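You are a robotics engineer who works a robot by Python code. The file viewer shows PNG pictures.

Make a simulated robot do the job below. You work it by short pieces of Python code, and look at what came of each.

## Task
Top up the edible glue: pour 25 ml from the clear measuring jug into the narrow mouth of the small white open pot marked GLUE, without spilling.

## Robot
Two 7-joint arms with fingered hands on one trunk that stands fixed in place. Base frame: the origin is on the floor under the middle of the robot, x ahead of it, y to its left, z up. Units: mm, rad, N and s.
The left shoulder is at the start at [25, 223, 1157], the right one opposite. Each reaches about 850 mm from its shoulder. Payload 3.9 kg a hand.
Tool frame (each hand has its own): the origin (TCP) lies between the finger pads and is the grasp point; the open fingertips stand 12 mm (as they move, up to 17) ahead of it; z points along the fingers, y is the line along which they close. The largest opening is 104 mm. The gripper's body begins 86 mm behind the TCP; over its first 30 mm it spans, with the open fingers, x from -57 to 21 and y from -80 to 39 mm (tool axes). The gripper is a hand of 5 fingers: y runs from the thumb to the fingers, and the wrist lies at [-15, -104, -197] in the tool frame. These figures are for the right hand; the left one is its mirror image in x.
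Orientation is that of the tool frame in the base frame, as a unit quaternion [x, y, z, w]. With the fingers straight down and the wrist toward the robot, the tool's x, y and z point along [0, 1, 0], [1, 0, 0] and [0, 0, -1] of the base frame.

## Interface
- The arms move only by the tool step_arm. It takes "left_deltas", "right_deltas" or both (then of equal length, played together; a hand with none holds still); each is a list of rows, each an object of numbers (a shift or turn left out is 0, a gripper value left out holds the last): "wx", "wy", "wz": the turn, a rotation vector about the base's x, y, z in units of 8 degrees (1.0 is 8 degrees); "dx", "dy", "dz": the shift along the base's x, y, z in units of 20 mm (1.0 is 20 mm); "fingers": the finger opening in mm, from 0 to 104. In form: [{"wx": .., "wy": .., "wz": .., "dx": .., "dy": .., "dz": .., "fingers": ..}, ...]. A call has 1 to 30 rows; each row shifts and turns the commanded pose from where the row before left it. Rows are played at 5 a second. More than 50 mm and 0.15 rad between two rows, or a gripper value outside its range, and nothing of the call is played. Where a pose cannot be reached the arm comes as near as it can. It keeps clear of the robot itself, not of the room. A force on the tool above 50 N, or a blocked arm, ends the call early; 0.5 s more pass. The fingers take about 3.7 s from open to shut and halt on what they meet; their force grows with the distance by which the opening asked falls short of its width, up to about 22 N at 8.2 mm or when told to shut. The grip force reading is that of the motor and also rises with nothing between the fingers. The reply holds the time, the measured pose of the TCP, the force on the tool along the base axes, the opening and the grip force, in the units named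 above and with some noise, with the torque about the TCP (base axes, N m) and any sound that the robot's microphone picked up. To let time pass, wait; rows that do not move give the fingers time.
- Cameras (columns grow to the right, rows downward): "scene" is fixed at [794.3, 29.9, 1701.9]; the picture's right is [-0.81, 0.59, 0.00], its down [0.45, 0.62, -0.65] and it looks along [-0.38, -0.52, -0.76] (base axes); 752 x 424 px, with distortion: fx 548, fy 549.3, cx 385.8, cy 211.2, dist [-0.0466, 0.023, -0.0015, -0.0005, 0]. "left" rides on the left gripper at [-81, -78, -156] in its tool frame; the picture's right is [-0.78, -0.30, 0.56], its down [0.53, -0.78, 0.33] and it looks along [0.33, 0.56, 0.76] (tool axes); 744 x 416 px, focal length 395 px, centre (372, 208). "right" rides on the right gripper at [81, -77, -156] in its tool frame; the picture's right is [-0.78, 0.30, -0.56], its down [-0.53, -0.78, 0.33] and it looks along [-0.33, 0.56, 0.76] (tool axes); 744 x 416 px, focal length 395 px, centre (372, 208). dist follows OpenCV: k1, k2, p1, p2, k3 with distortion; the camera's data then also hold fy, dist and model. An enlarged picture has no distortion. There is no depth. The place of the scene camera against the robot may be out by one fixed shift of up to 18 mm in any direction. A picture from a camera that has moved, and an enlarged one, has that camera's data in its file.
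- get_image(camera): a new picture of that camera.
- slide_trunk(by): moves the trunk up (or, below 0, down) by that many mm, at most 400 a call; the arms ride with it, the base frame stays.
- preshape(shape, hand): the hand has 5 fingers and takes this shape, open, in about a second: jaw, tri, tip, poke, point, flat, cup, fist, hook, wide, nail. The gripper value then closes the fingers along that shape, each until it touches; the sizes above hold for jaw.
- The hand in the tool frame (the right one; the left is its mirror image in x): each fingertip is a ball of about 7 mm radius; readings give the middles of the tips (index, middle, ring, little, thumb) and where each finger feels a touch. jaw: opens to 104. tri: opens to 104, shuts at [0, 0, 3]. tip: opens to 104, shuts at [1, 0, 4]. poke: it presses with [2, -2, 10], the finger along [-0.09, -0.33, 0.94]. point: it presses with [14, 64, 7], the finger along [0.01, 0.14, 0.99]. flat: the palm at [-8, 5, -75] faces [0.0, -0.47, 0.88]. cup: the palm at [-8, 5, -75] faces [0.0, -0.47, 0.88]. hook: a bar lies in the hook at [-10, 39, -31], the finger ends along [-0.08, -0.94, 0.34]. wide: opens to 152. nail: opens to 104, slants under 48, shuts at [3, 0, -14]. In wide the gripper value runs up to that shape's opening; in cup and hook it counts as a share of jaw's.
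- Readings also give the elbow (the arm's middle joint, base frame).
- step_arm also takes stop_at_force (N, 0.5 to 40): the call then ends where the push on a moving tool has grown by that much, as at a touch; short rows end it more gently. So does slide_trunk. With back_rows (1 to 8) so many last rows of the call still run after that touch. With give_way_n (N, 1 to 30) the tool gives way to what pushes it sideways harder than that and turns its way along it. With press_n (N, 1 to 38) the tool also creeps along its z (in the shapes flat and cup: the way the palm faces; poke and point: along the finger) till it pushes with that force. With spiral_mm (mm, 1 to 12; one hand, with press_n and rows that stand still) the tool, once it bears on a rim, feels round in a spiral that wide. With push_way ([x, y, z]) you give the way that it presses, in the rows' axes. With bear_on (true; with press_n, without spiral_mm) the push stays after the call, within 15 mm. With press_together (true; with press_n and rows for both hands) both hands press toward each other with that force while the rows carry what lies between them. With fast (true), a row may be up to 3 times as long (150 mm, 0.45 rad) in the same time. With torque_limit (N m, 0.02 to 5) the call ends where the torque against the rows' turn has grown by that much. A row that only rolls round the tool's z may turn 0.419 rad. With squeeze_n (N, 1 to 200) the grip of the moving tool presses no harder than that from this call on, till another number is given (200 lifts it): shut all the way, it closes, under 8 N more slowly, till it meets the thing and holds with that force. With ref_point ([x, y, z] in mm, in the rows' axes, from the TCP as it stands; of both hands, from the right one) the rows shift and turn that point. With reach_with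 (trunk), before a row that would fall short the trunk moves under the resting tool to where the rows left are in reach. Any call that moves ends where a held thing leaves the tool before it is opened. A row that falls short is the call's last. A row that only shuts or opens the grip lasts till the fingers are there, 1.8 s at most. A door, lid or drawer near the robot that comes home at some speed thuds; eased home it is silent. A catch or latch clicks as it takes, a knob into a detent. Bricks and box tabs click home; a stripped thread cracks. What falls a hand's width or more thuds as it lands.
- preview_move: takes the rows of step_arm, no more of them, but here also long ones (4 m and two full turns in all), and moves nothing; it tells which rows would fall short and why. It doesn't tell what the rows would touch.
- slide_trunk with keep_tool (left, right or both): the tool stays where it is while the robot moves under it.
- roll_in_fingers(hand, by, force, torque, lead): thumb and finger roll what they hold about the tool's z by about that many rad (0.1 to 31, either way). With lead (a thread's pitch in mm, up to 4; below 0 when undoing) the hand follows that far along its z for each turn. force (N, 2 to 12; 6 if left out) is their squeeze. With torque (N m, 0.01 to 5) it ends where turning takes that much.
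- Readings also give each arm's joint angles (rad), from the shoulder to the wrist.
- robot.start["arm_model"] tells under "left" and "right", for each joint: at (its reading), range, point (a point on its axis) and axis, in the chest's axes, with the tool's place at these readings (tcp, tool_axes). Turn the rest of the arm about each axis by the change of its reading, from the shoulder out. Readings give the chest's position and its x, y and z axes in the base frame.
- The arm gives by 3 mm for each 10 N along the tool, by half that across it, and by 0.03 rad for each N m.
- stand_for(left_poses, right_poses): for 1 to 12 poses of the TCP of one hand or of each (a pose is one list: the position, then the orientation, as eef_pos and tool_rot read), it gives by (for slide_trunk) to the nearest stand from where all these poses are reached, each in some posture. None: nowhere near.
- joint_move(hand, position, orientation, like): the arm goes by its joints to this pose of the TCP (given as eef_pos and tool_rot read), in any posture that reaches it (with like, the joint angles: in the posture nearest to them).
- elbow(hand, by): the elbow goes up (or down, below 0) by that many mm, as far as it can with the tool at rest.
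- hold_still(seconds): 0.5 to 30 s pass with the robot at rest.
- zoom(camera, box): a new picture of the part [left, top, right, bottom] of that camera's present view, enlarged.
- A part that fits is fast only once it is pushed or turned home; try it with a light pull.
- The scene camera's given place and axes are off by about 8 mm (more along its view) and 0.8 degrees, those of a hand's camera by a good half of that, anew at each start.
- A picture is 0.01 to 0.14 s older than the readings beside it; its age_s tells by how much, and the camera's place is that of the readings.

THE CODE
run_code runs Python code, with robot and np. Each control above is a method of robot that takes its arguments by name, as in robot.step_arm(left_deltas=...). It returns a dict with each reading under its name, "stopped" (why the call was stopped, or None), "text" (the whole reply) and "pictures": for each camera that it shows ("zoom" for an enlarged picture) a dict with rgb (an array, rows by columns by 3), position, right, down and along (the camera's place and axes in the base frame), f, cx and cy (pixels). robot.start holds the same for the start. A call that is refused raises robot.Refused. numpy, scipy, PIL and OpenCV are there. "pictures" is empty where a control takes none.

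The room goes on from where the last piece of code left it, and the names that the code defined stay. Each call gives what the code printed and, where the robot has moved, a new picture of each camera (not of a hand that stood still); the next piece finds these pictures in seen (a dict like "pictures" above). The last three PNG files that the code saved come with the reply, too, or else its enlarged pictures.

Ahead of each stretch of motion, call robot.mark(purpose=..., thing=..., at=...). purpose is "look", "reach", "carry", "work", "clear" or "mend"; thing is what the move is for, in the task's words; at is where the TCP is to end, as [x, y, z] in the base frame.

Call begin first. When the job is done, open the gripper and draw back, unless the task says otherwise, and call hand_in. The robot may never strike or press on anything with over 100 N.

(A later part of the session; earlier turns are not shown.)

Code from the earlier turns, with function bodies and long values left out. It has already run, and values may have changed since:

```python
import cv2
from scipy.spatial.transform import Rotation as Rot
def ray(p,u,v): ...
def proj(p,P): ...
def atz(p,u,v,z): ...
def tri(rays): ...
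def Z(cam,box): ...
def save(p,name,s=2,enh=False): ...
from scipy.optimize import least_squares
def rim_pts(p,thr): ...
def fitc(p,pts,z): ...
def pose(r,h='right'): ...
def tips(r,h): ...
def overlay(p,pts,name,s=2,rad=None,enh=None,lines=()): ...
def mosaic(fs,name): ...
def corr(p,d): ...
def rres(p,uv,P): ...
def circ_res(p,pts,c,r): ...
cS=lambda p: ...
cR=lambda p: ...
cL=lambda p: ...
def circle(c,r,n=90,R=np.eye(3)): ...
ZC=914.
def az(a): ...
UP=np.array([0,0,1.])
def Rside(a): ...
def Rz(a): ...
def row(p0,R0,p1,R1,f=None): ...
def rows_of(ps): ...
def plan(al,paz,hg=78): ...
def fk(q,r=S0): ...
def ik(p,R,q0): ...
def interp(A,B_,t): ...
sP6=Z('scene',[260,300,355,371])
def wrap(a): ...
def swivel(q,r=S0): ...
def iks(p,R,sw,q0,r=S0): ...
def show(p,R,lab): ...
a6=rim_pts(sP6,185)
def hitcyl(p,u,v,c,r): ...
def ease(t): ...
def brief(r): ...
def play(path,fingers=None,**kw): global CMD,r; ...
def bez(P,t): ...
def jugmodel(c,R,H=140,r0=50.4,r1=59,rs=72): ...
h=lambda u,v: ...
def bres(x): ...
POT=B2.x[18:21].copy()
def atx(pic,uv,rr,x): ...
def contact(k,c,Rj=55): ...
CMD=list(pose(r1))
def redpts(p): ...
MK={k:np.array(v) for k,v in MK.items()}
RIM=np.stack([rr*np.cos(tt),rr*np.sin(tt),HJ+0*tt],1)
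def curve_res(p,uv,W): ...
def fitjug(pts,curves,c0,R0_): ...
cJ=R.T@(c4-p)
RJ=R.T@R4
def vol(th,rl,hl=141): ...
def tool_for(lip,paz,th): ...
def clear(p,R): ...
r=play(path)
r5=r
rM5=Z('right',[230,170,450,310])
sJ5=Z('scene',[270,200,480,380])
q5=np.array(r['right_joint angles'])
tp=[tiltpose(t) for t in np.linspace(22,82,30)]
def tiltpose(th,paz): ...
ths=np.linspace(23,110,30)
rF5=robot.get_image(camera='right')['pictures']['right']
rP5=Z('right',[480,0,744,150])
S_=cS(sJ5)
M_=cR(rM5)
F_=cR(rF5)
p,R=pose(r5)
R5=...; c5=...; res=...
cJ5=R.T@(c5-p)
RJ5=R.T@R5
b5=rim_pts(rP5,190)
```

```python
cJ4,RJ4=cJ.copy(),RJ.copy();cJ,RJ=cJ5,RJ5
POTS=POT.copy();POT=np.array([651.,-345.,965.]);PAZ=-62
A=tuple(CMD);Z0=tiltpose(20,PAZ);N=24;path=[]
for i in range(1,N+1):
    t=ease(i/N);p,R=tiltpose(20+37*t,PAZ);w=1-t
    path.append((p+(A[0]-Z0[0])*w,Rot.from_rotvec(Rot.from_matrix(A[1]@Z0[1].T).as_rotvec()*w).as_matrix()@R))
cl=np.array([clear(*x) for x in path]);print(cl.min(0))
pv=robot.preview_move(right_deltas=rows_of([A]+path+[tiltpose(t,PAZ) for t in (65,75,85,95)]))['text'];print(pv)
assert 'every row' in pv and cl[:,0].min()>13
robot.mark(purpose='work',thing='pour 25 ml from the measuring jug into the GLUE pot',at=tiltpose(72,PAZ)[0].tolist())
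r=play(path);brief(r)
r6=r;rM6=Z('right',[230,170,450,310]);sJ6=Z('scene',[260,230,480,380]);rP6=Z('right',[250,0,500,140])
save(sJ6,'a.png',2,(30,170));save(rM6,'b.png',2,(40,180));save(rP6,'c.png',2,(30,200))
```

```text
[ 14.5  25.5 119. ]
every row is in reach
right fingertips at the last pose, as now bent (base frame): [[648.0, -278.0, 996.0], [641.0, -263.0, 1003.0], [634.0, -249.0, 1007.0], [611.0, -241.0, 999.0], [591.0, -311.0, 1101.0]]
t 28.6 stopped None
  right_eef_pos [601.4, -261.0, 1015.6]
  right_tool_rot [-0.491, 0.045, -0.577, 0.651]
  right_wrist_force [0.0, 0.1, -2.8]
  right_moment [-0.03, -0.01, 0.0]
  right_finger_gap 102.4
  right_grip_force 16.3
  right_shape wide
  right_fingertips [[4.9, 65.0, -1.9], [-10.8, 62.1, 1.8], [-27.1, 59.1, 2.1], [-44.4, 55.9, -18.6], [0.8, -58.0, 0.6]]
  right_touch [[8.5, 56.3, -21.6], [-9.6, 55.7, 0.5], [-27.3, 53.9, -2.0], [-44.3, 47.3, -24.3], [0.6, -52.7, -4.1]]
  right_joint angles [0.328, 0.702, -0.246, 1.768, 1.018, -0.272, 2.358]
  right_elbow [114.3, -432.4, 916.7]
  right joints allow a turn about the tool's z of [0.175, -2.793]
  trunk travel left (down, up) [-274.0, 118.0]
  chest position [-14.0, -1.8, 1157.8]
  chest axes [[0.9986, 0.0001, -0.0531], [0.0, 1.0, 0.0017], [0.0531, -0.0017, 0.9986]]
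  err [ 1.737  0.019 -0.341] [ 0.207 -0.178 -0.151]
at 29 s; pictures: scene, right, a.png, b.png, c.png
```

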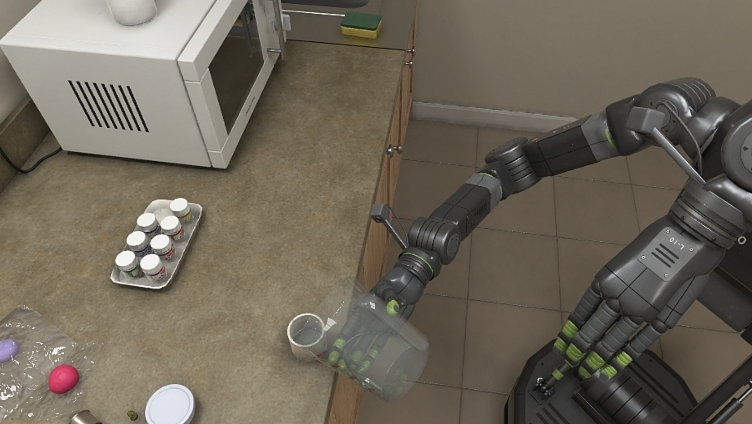

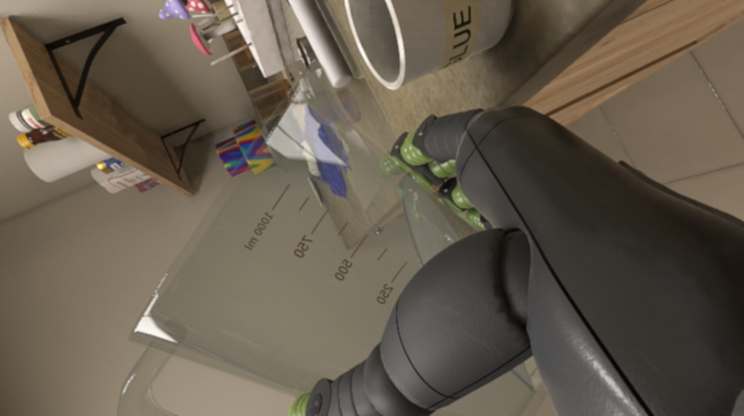

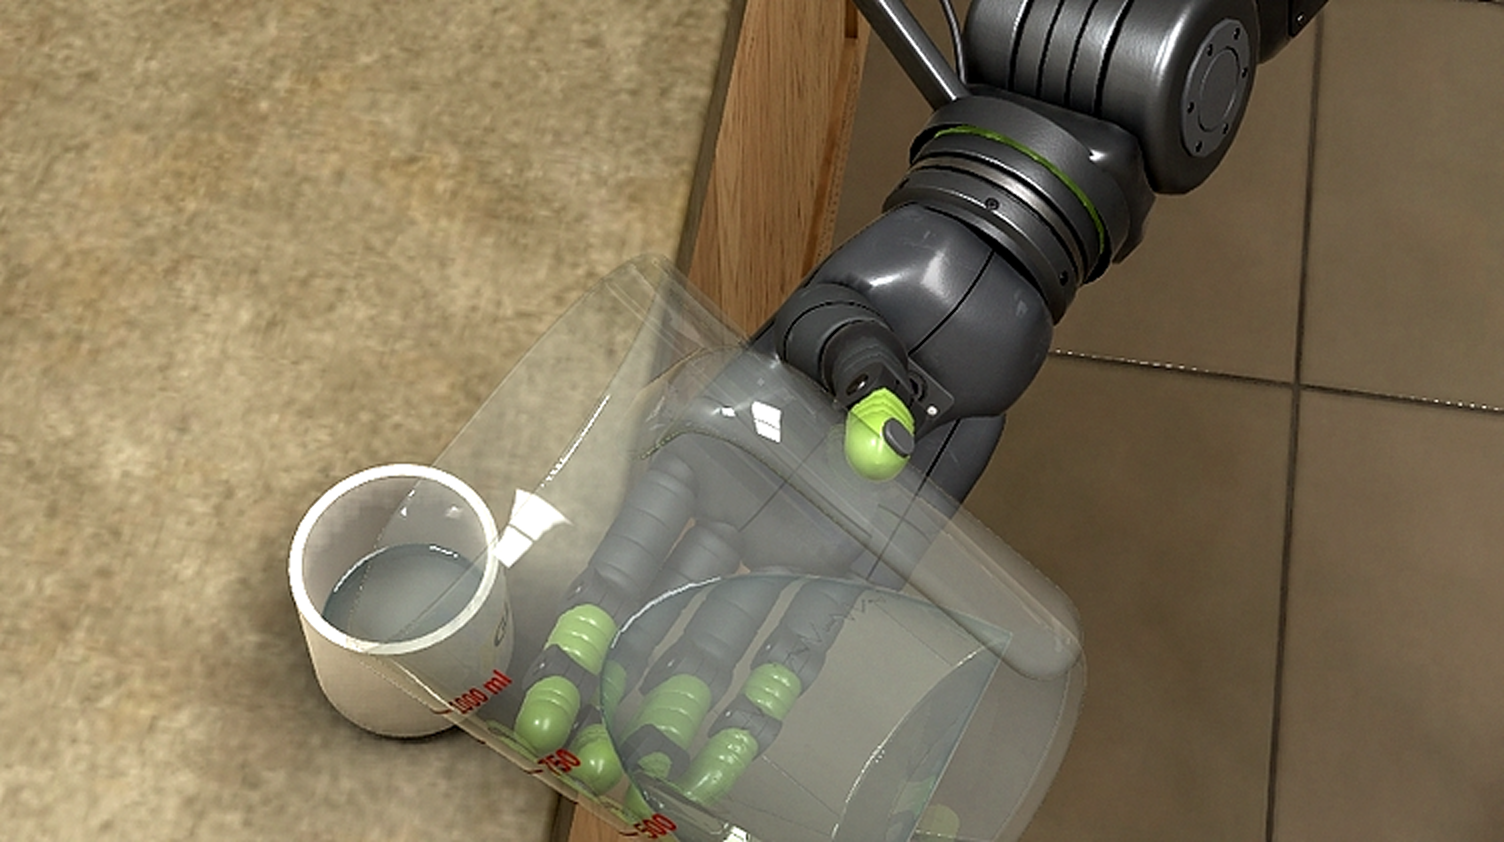

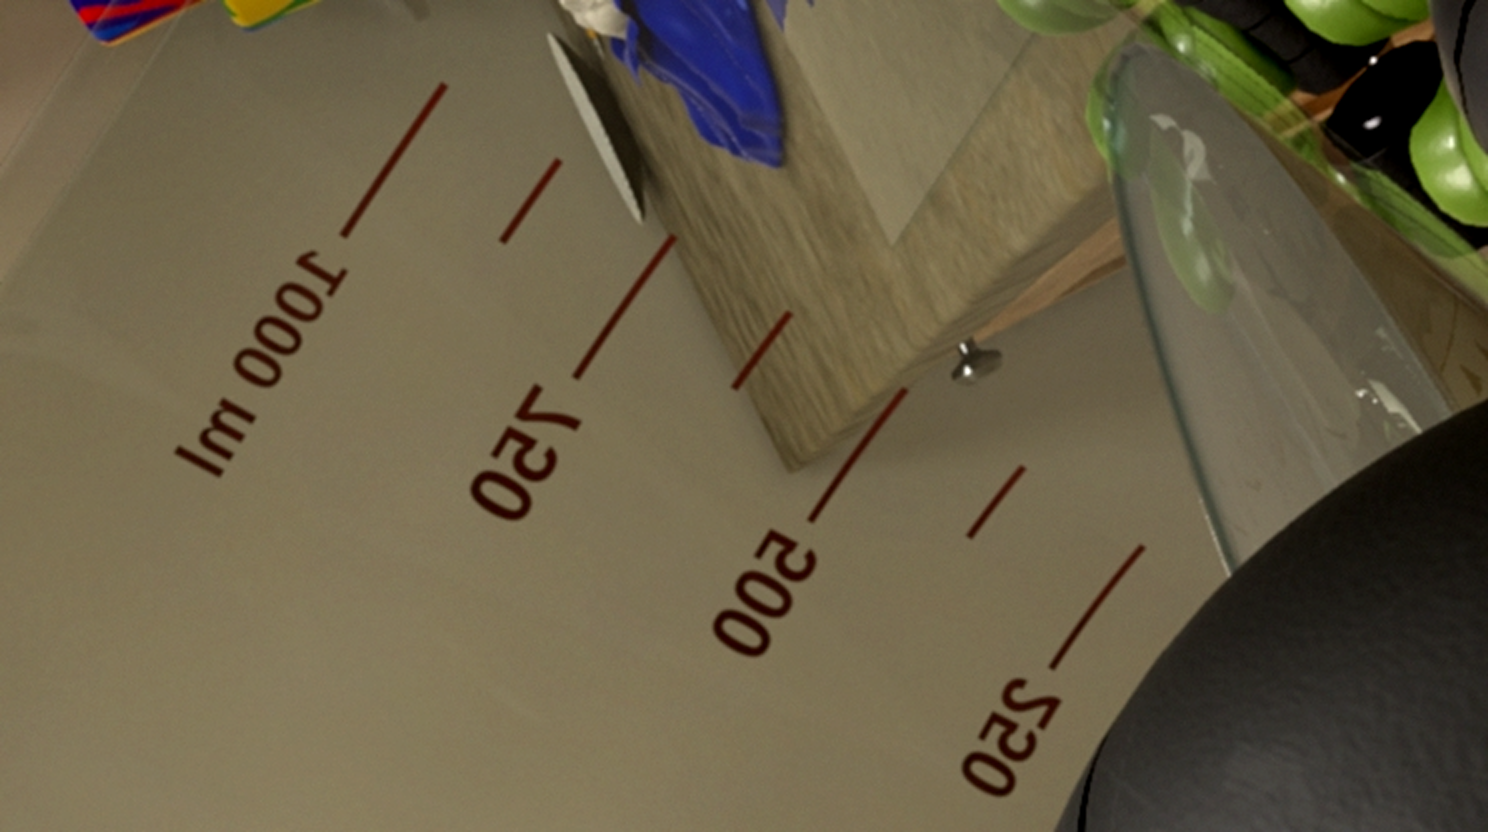

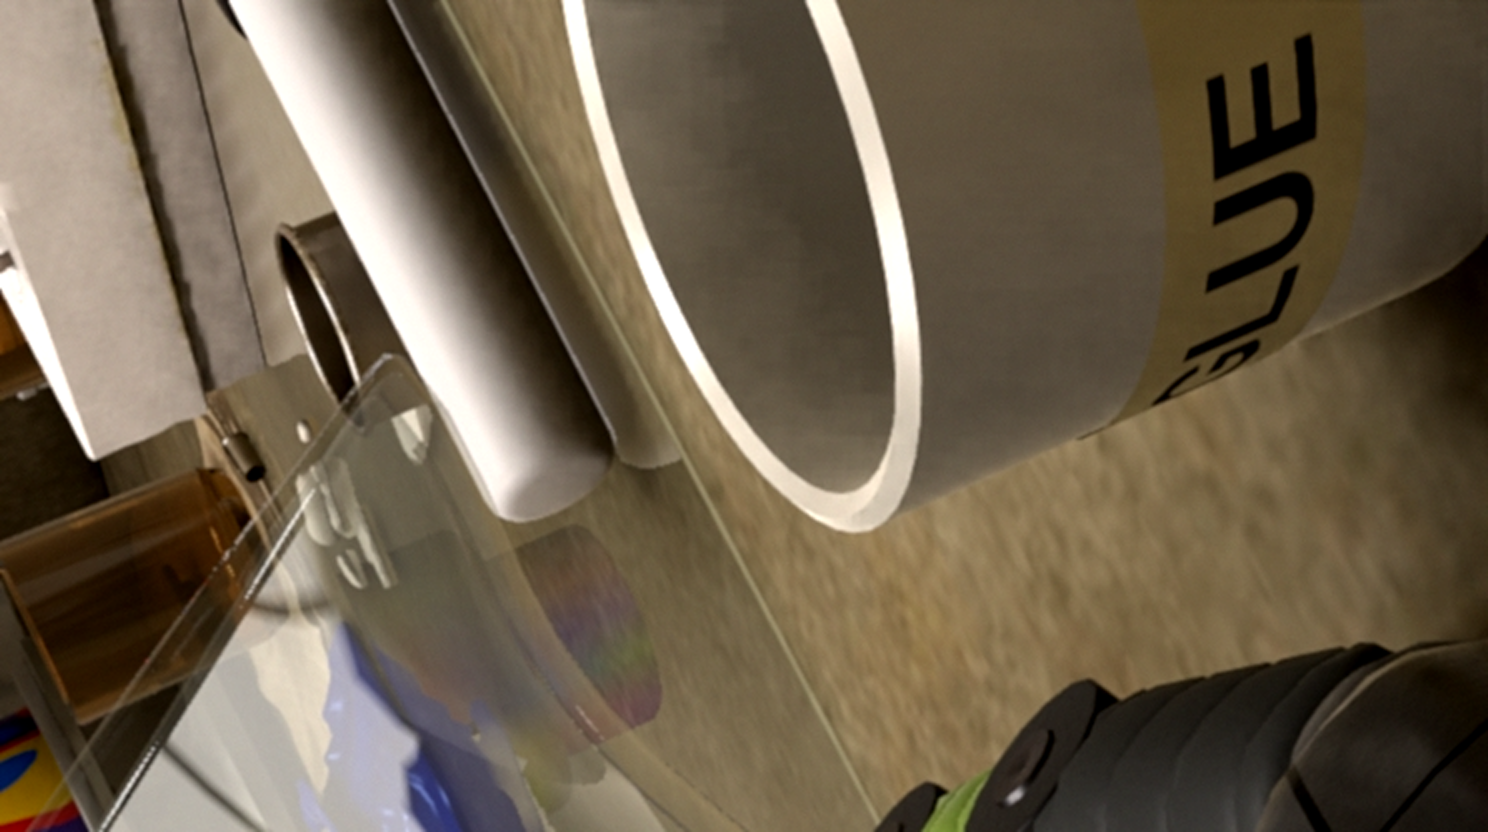

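```python
S_=cS(sJ6);M_=cR(rM6);F_=cR(seen['right']);P_=cR(rP6)
p,R=pose(r6)
c6,R6,res=fitjug([(S_,h(450,712),'1000b'),(S_,h(540,772),'750b') if 0 else (S_,h(635,834),'500b'),(M_,h(444,85),'1000a'),(M_,h(343,236),'1000b'),(M_,h(905,390),'500a'),(M_,h(811,521),'500b'),(M_,h(1142,546),'250a'),(M_,h(1052,668),'250b'),(P_,h(388,353),'tip')],
 [(S_,np.array([(650,254),(560,322),(450,443),(405,505),(362,585),(352,630),(420,610),(550,475),(608,397),(655,310)])/2,RIM),(F_,[(129,337),(166,271)],RIM)],p+R@cJ,R@RJ)
print(res.round(1))
cJ6=R.T@(c6-p);RJ6=R.T@R6
print(cJ6,cJ6+RJ6@MK['tip'],cJ6+RJ6@[0,0,73],np.degrees(Rot.from_matrix(RJ6@RJ.T).as_rotvec()))
def jugstate(c,Rj):
    g=Rj.T@-UP;lip=c+Rj@MK['tip']-POT
    return dict(tilt=round(np.degrees(np.arccos(Rj[2,2])),2),lowaz=round(np.degrees(np.arctan2(g[1],g[0])),1),fwd=round(lip@az(PAZ),1),left=round(lip@az(PAZ+90),1),up=round(lip[2],1))
print(jugstate(c6,R6))
outer=np.array([(563,5),(585,120),(630,255),(700,390),(780,490),(855,532),(905,490),(921,370),(905,220),(870,90),(835,3)])/2
s=least_squares(lambda c:circ_res(P_,outer,c,27.8),POT);print('pot by hand cam',s.x,s.fun.round(1))
from scipy.ndimage import map_coordinates,gaussian_filter1d
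BOXP=[260,300,355,371]
cin=fitc(cS(sP6),a6[1]+.5,POTS[2])[0];print(cin,fitc(cS(sP6),a6[0]+.5,POTS[2])[0])
RIN=24.7
zs=np.arange(918,960,.1);azs=np.arange(-160,-55,1.)
def unwrap(pic):
    W=np.stack([cin[0]+RIN*np.cos(np.radians(azs))[None]+0*zs[:,None],cin[1]+RIN*np.sin(np.radians(azs))[None]+0*zs[:,None],zs[:,None]+0*azs[None]],-1)
    uv=proj(cS(pic),W.reshape(-1,3))-.5
    return np.stack([map_coordinates(pic['rgb'][...,k].astype(float),[uv[:,1],uv[:,0]],order=1).reshape(W.shape[:2]) for k in range(3)],-1)
def level(pic):
    U=unwrap(pic);f=np.median(U[...,0]-0.5*(U[...,1]+U[...,2]),axis=1);g=gaussian_filter1d(f,4,order=1)
    f2=np.percentile(U[...,0],25,axis=1);g2=gaussian_filter1d(f2,3,order=1)
    i=g.argmax();lo=max(i-15,0);j=lo+g2[lo:i+15].argmax()
    return round(zs[i],2),round(zs[j],2)
pz=Z('scene',BOXP);print(level(sP6),level(pz))
save(np.hstack([cv2.resize(unwrap(x)[::-1],None,fx=4,fy=1) for x in (sP6,pz)]),'a.png',1,(60,180));save(pz,'b.png',2,(60,190))
```

```text
[-0.9 -0.7 -0.5 -0.4  0.3  0.4  0.5  0.   0.3  0.3  0.2  0.1  0.4  0.5  0.3  0.1  0.2  1.9  0.5  0.7  0.1  1.2  0.1  1.5  1.1  0.5  1.1  0.9  1.1  1.9  0.
  0.   0.   0.   0.  -0. ]
[-74.065  -1.9     3.404] [ 68.073  59.321 -28.206] [-1.207 -0.671  7.777] [-0.699  1.501  0.311]
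{'tilt': np.float64(58.25), 'lowaz': np.float64(-0.3), 'fwd': np.float64(-5.3), 'left': np.float64(-0.4), 'up': np.float64(29.7)}
pot by hand cam [ 643.445 -348.372  968.54 ] [-1.3  0.4  1.2  0.2 -0.7 -0.4 -0.1  0.1  0.5  0.3 -0.4]
[ 650.847 -344.024   25.053] [ 650.849 -344.011   27.778]
(np.float64(926.3), np.float64(926.2)) (np.float64(926.5), np.float64(925.9))
at 29 s; pictures: a.png, b.png
```

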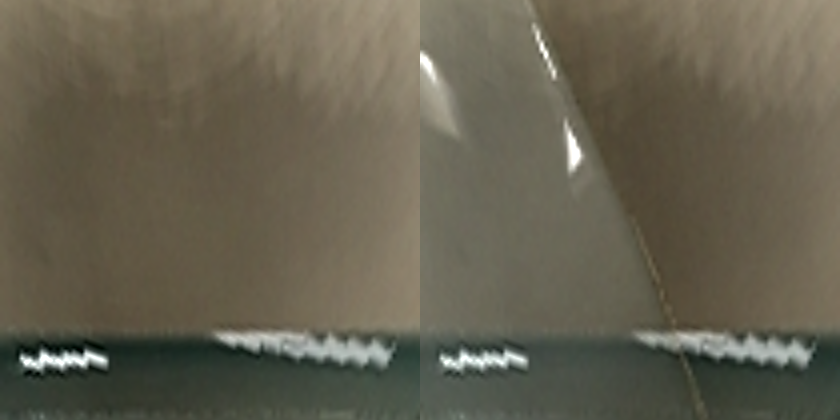

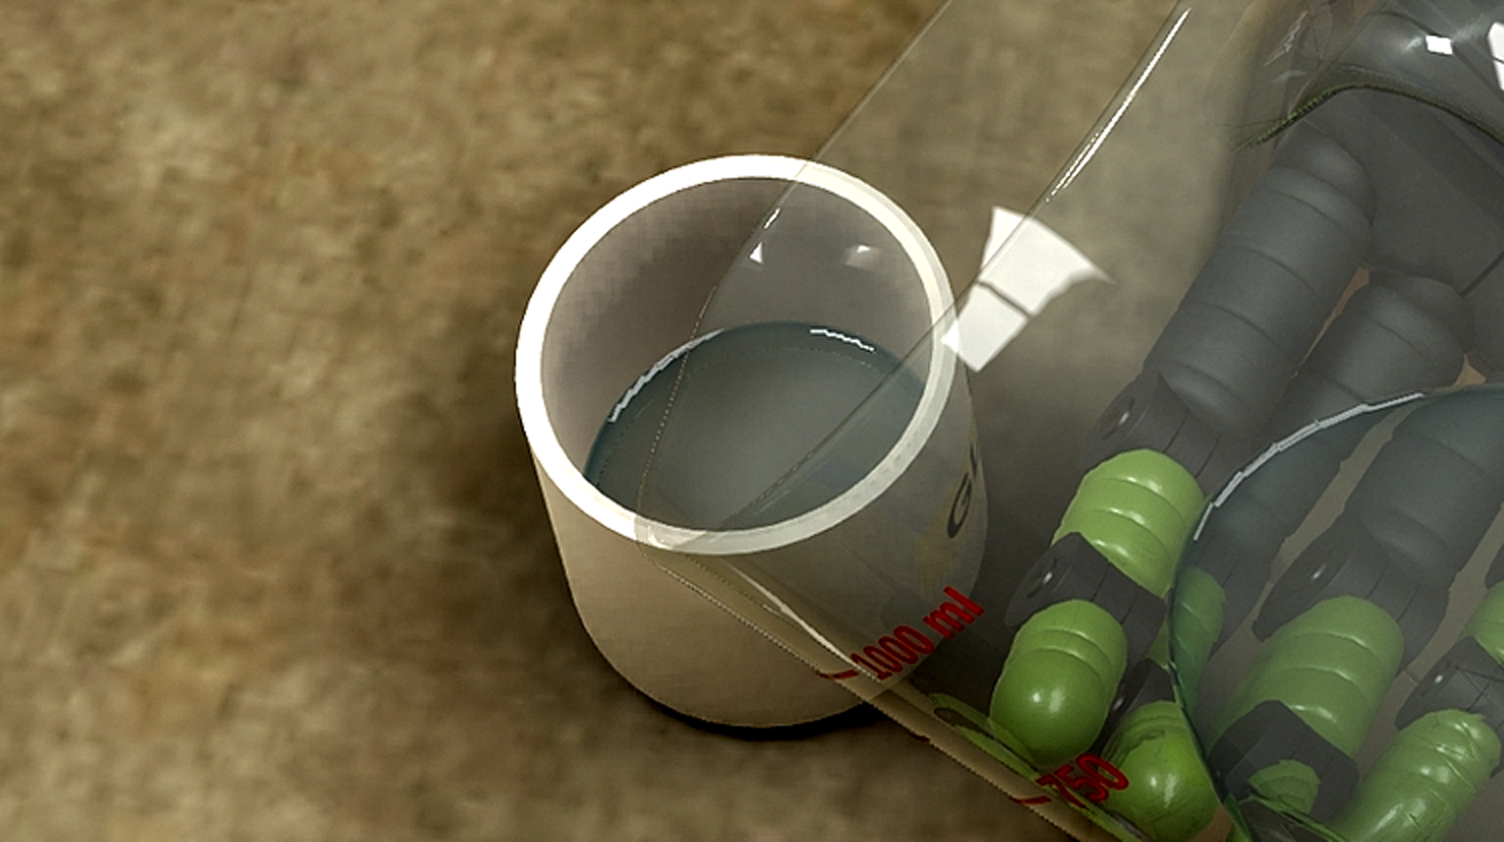

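```python
cJ,RJ=cJ6,RJ6;LV0=926.25
TH=58.25;LIP=c6+R6@MK['tip']
def pourto(th,up,fwd=-3,left=0,N=10,hold=0,eased=True):
    global TH,LIP,CMD
    lip=POT+UP*up+az(PAZ)*fwd+az(PAZ+90)*left
    CMD=list(tool_for(LIP,PAZ,TH))
    ts=[ease(i/N) if eased else i/N for i in range(1,N+1)]+[1]*hold
    path=[tool_for(LIP+(lip-LIP)*t,PAZ,TH+(th-TH)*t) for t in ts]
    assert min(clear(*x)[0] for x in path)>7
    rr=play(path);TH,LIP=th,lip
    p,R=pose(rr);print('t',rr['time_s'],rr['stopped'],'cmd',round(th,2),{k:float(v) for k,v in jugstate(p+R@cJ,R@RJ).items()},rr['right_joint angles'],[ (k,rr[k]) for k in rr if 'sound' in k or 'hear' in k])
    return rr
def look():
    global pz,hz
    pz=Z('scene',BOXP);hz=Z('right',[200,0,560,200]);lv=level(pz)
    print('level',lv,'ml',(np.array(lv)-LV0)*np.pi*RIN**2/1000)
    save(np.hstack([cv2.resize(unwrap(x)[::-1],None,fx=4,fy=1) for x in (sP6,pz)]),'a.png',1,(60,180));save(pz,'b.png',2,(50,200))
    overlay(cR(hz),[POT],'c.png',lines=[circle(POT,27.8)],enh=(20,210))
robot.mark(purpose='work',thing='pour 25 ml from the measuring jug into the GLUE pot',at=tiltpose(72,PAZ)[0].tolist())
r=pourto(66,16,N=12);look()
```

```text
t 31.3 None cmd 66 {'tilt': 66.12, 'lowaz': 0.0, 'fwd': -2.6, 'left': 0.1, 'up': 16.4} [0.321, 0.667, -0.209, 1.763, 1.056, -0.318, 2.429] []
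level (np.float64(926.4), np.float64(926.0)) ml [ 0.287 -0.479]
at 31 s; pictures: scene, right, a.png, b.png, c.png
```

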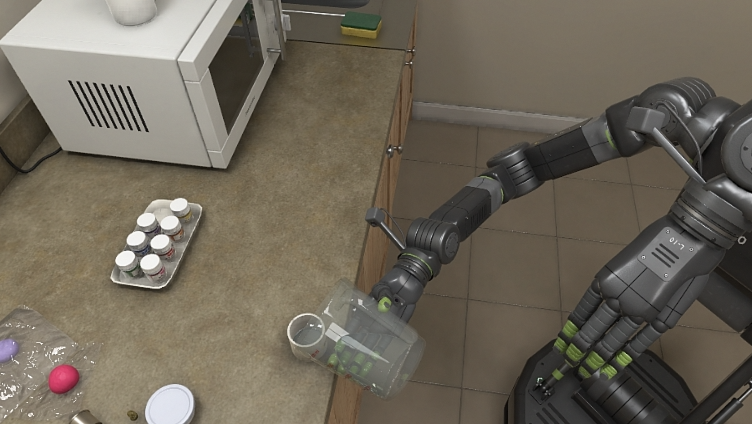

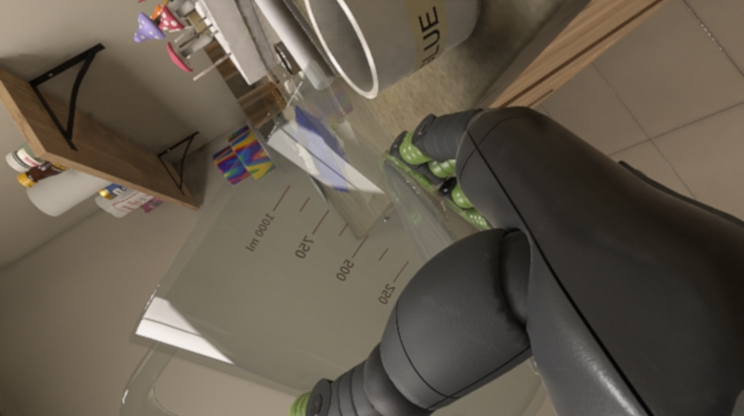

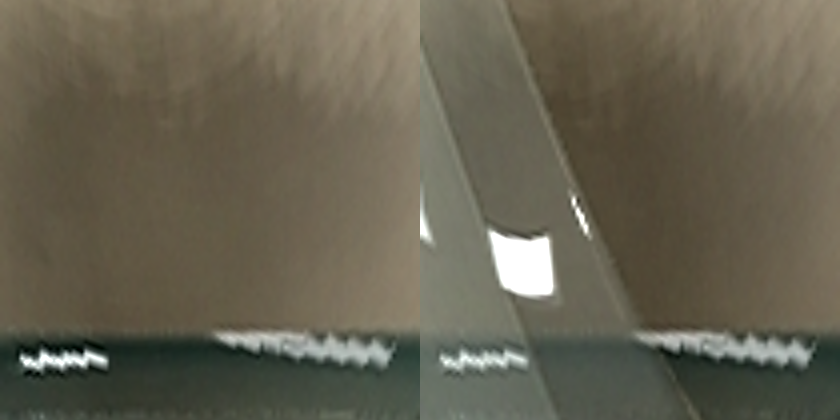

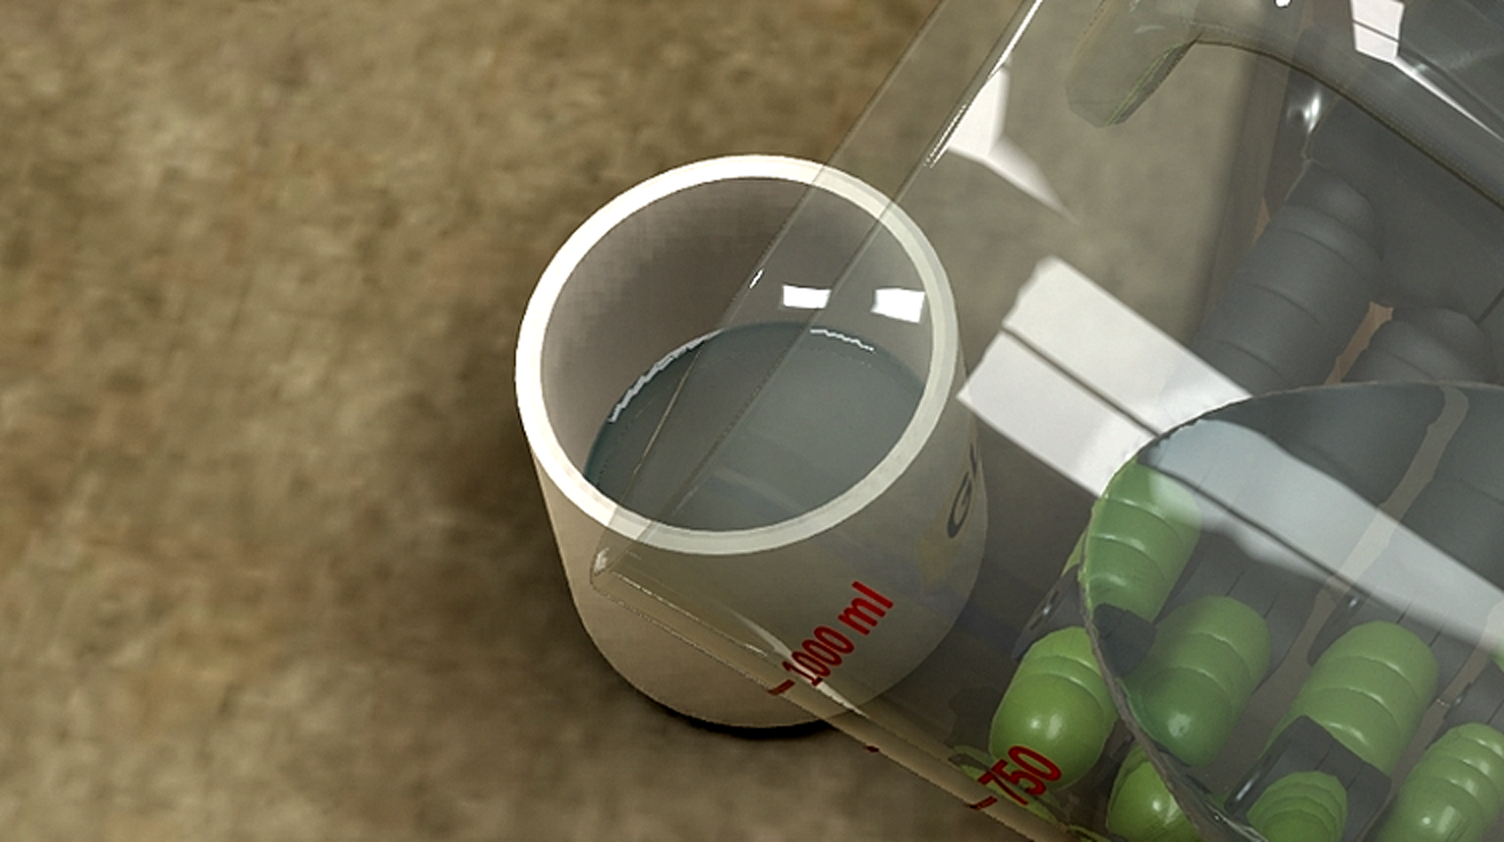

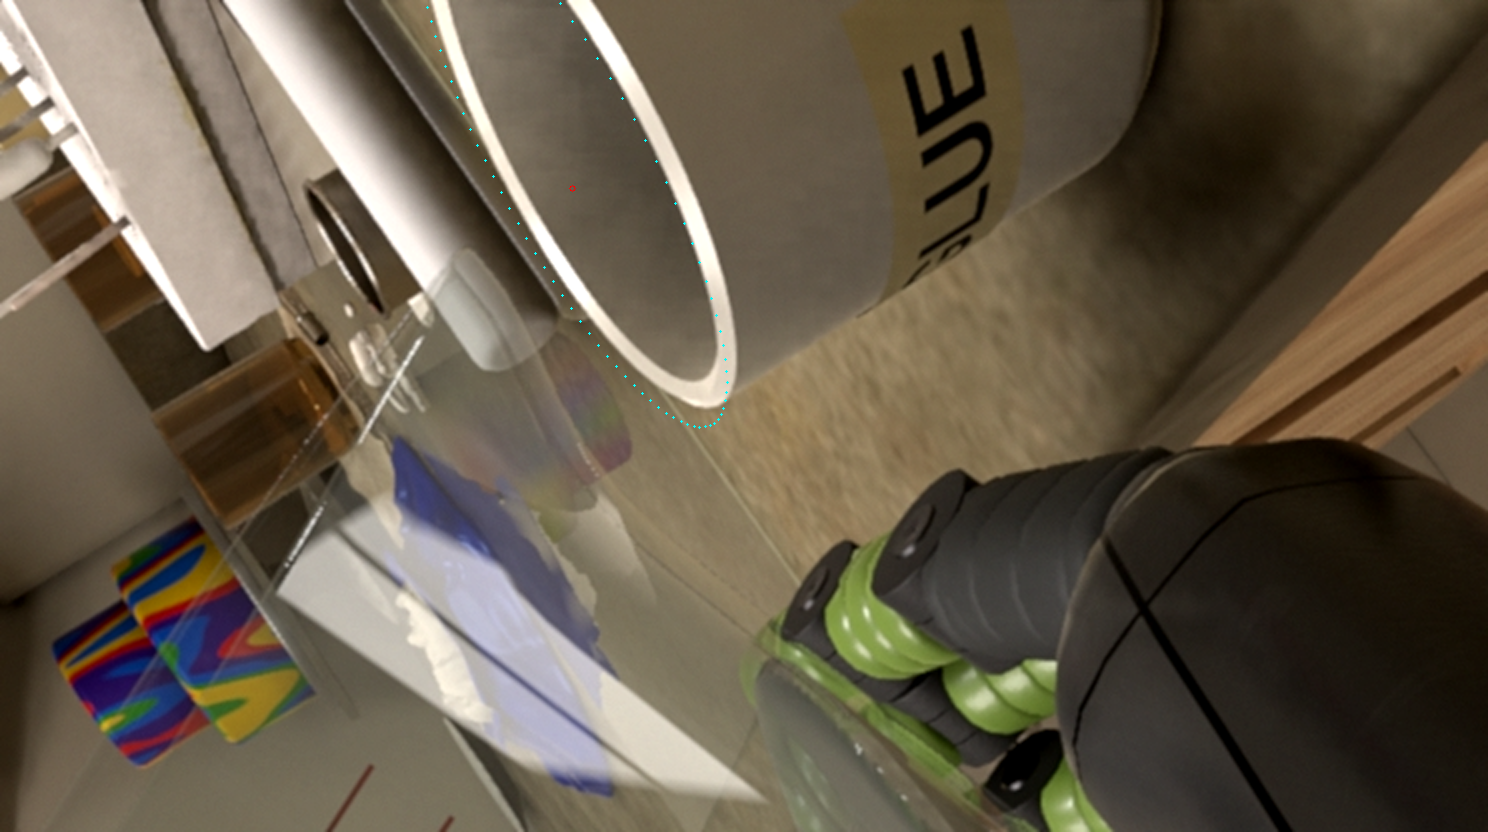

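```python
def front(pic,uv,rr):
    p,R=pose(rr);H=np.arange(20,141,.5);W=p+(cJ+np.stack([48.1+(H-1)*.064,0*H,H],1)@RJ.T)@R.T
    d=np.linalg.norm(proj(cR(pic),W)-uv,axis=1);hf=H[d.argmin()];return hf,d.min()
hf,d=front(hz,h(765,640),r);print(hf,d,vol(66.1,48.1+(hf-1)*.064,hf))
hf,d=front(rM6,h(1132,42),r6);print(hf,d,vol(58.25,48.1+(hf-1)*.064,hf))
r=pourto(70.5,12,fwd=-1,N=10,hold=2);look()
```

```text
94.0 28.304311906044745 95.29202244622766
81.0 5.077380753402787 112.61244490992657
t 37.9 None cmd 70.5 {'tilt': 70.43, 'lowaz': 0.3, 'fwd': -0.1, 'left': -1.4, 'up': 12.2} [0.325, 0.653, -0.182, 1.766, 1.066, -0.361, 2.482] []
level (np.float64(926.4), np.float64(925.8)) ml [ 0.287 -0.862]
at 38 s; pictures: scene, right, a.png, b.png, c.png
```

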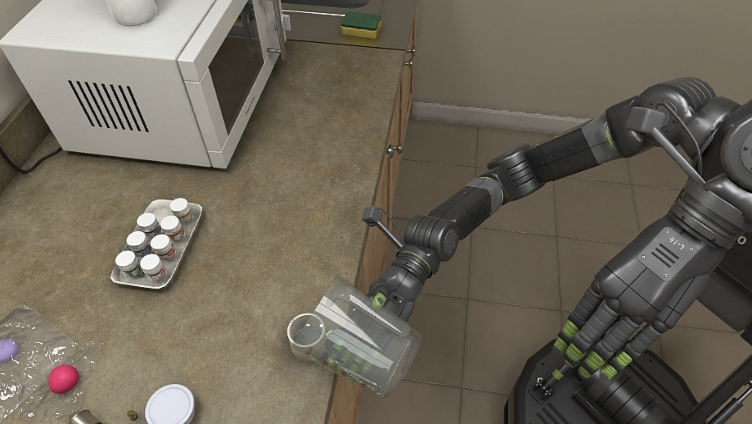

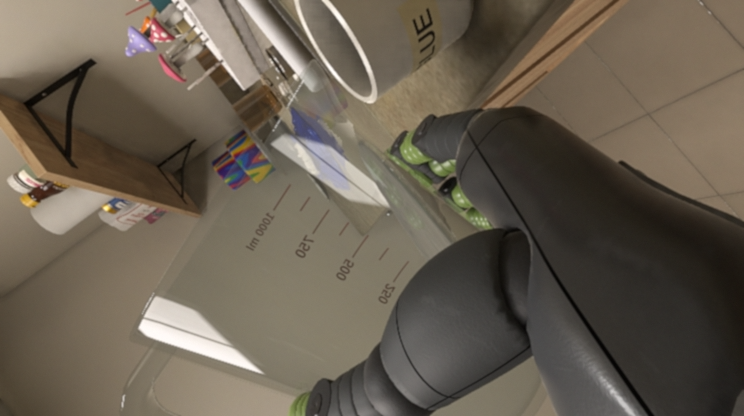

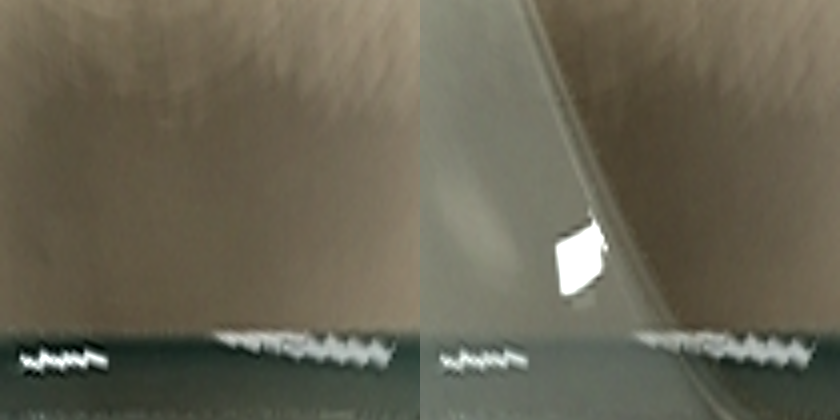

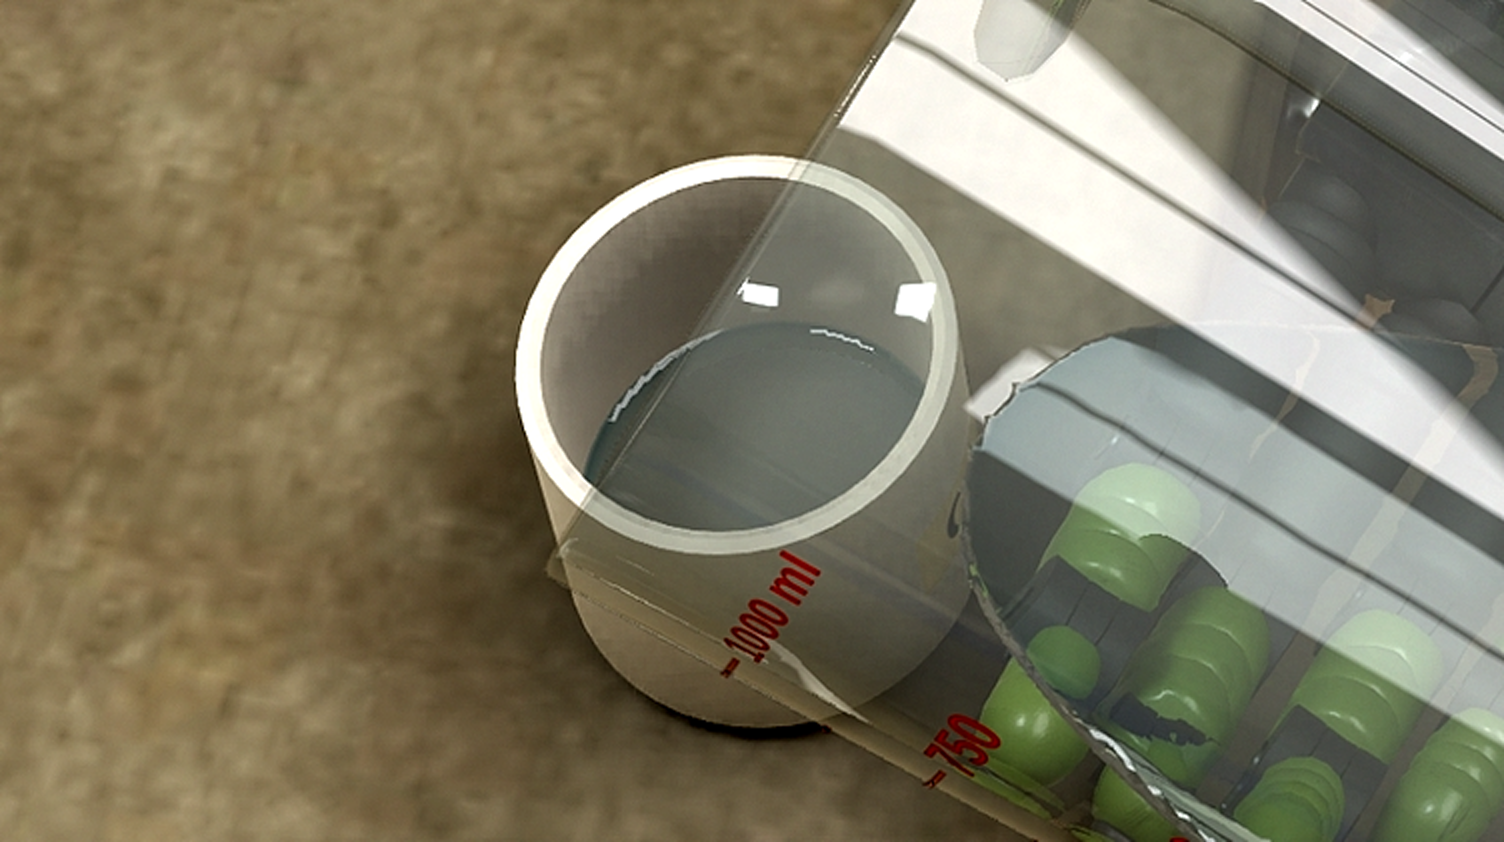

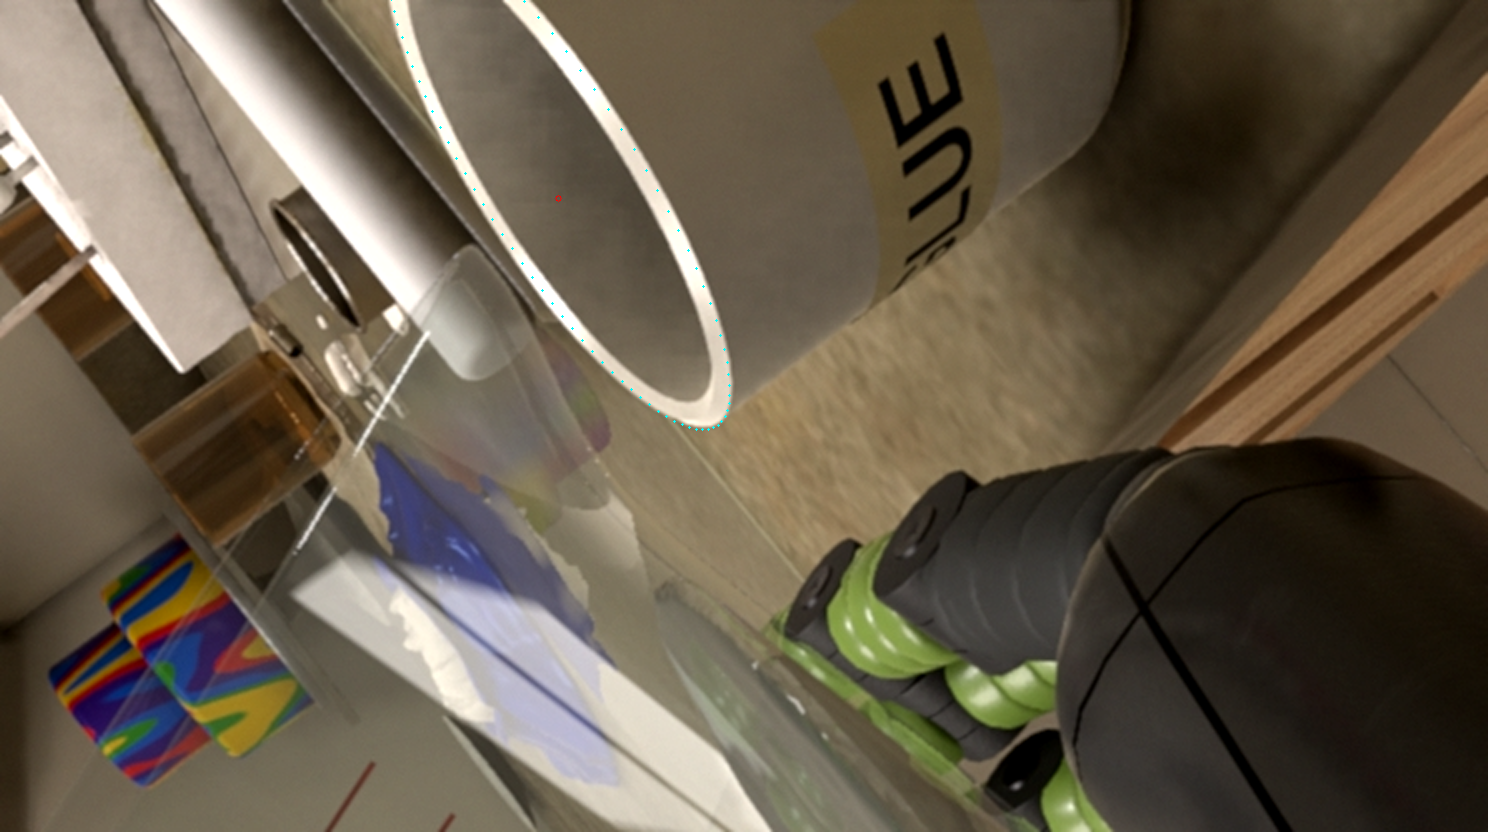

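```python
LV0=926.35
def ml(lv): return (lv-LV0)*np.pi*RIN**2/1000
for k in range(3):
    r=pourto(TH+0.8,11,fwd=-1,N=4,hold=3)
    lv=level(Z('scene',BOXP));print(lv,ml(lv[0]))
    if abs(ml(lv[0]))>1 or r['stopped']:break
look()
```

```text
t 43.5 None cmd 71.3 {'tilt': 71.13, 'lowaz': 0.2, 'fwd': -1.2, 'left': -1.6, 'up': 11.0} [0.321, 0.649, -0.178, 1.768, 1.07, -0.363, 2.487] []
(np.float64(926.4), np.float64(925.7)) 0.09583271310134267
t 45.2 None cmd 72.1 {'tilt': 72.0, 'lowaz': 0.2, 'fwd': -0.2, 'left': -1.6, 'up': 12.0} [0.323, 0.644, -0.169, 1.77, 1.068, -0.375, 2.503] []
(np.float64(926.5), np.float64(925.7)) 0.2874981393042459
t 46.7 None cmd 72.9 {'tilt': 72.86, 'lowaz': 0.3, 'fwd': -1.6, 'left': -1.3, 'up': 12.4} [0.321, 0.641, -0.161, 1.775, 1.068, -0.384, 2.515] []
(np.float64(926.4), np.float64(927.6)) 0.09583271310134267
level (np.float64(926.3), np.float64(926.9)) ml [-0.096  1.054]
at 47 s; pictures: scene, right, a.png, b.png, c.png
```

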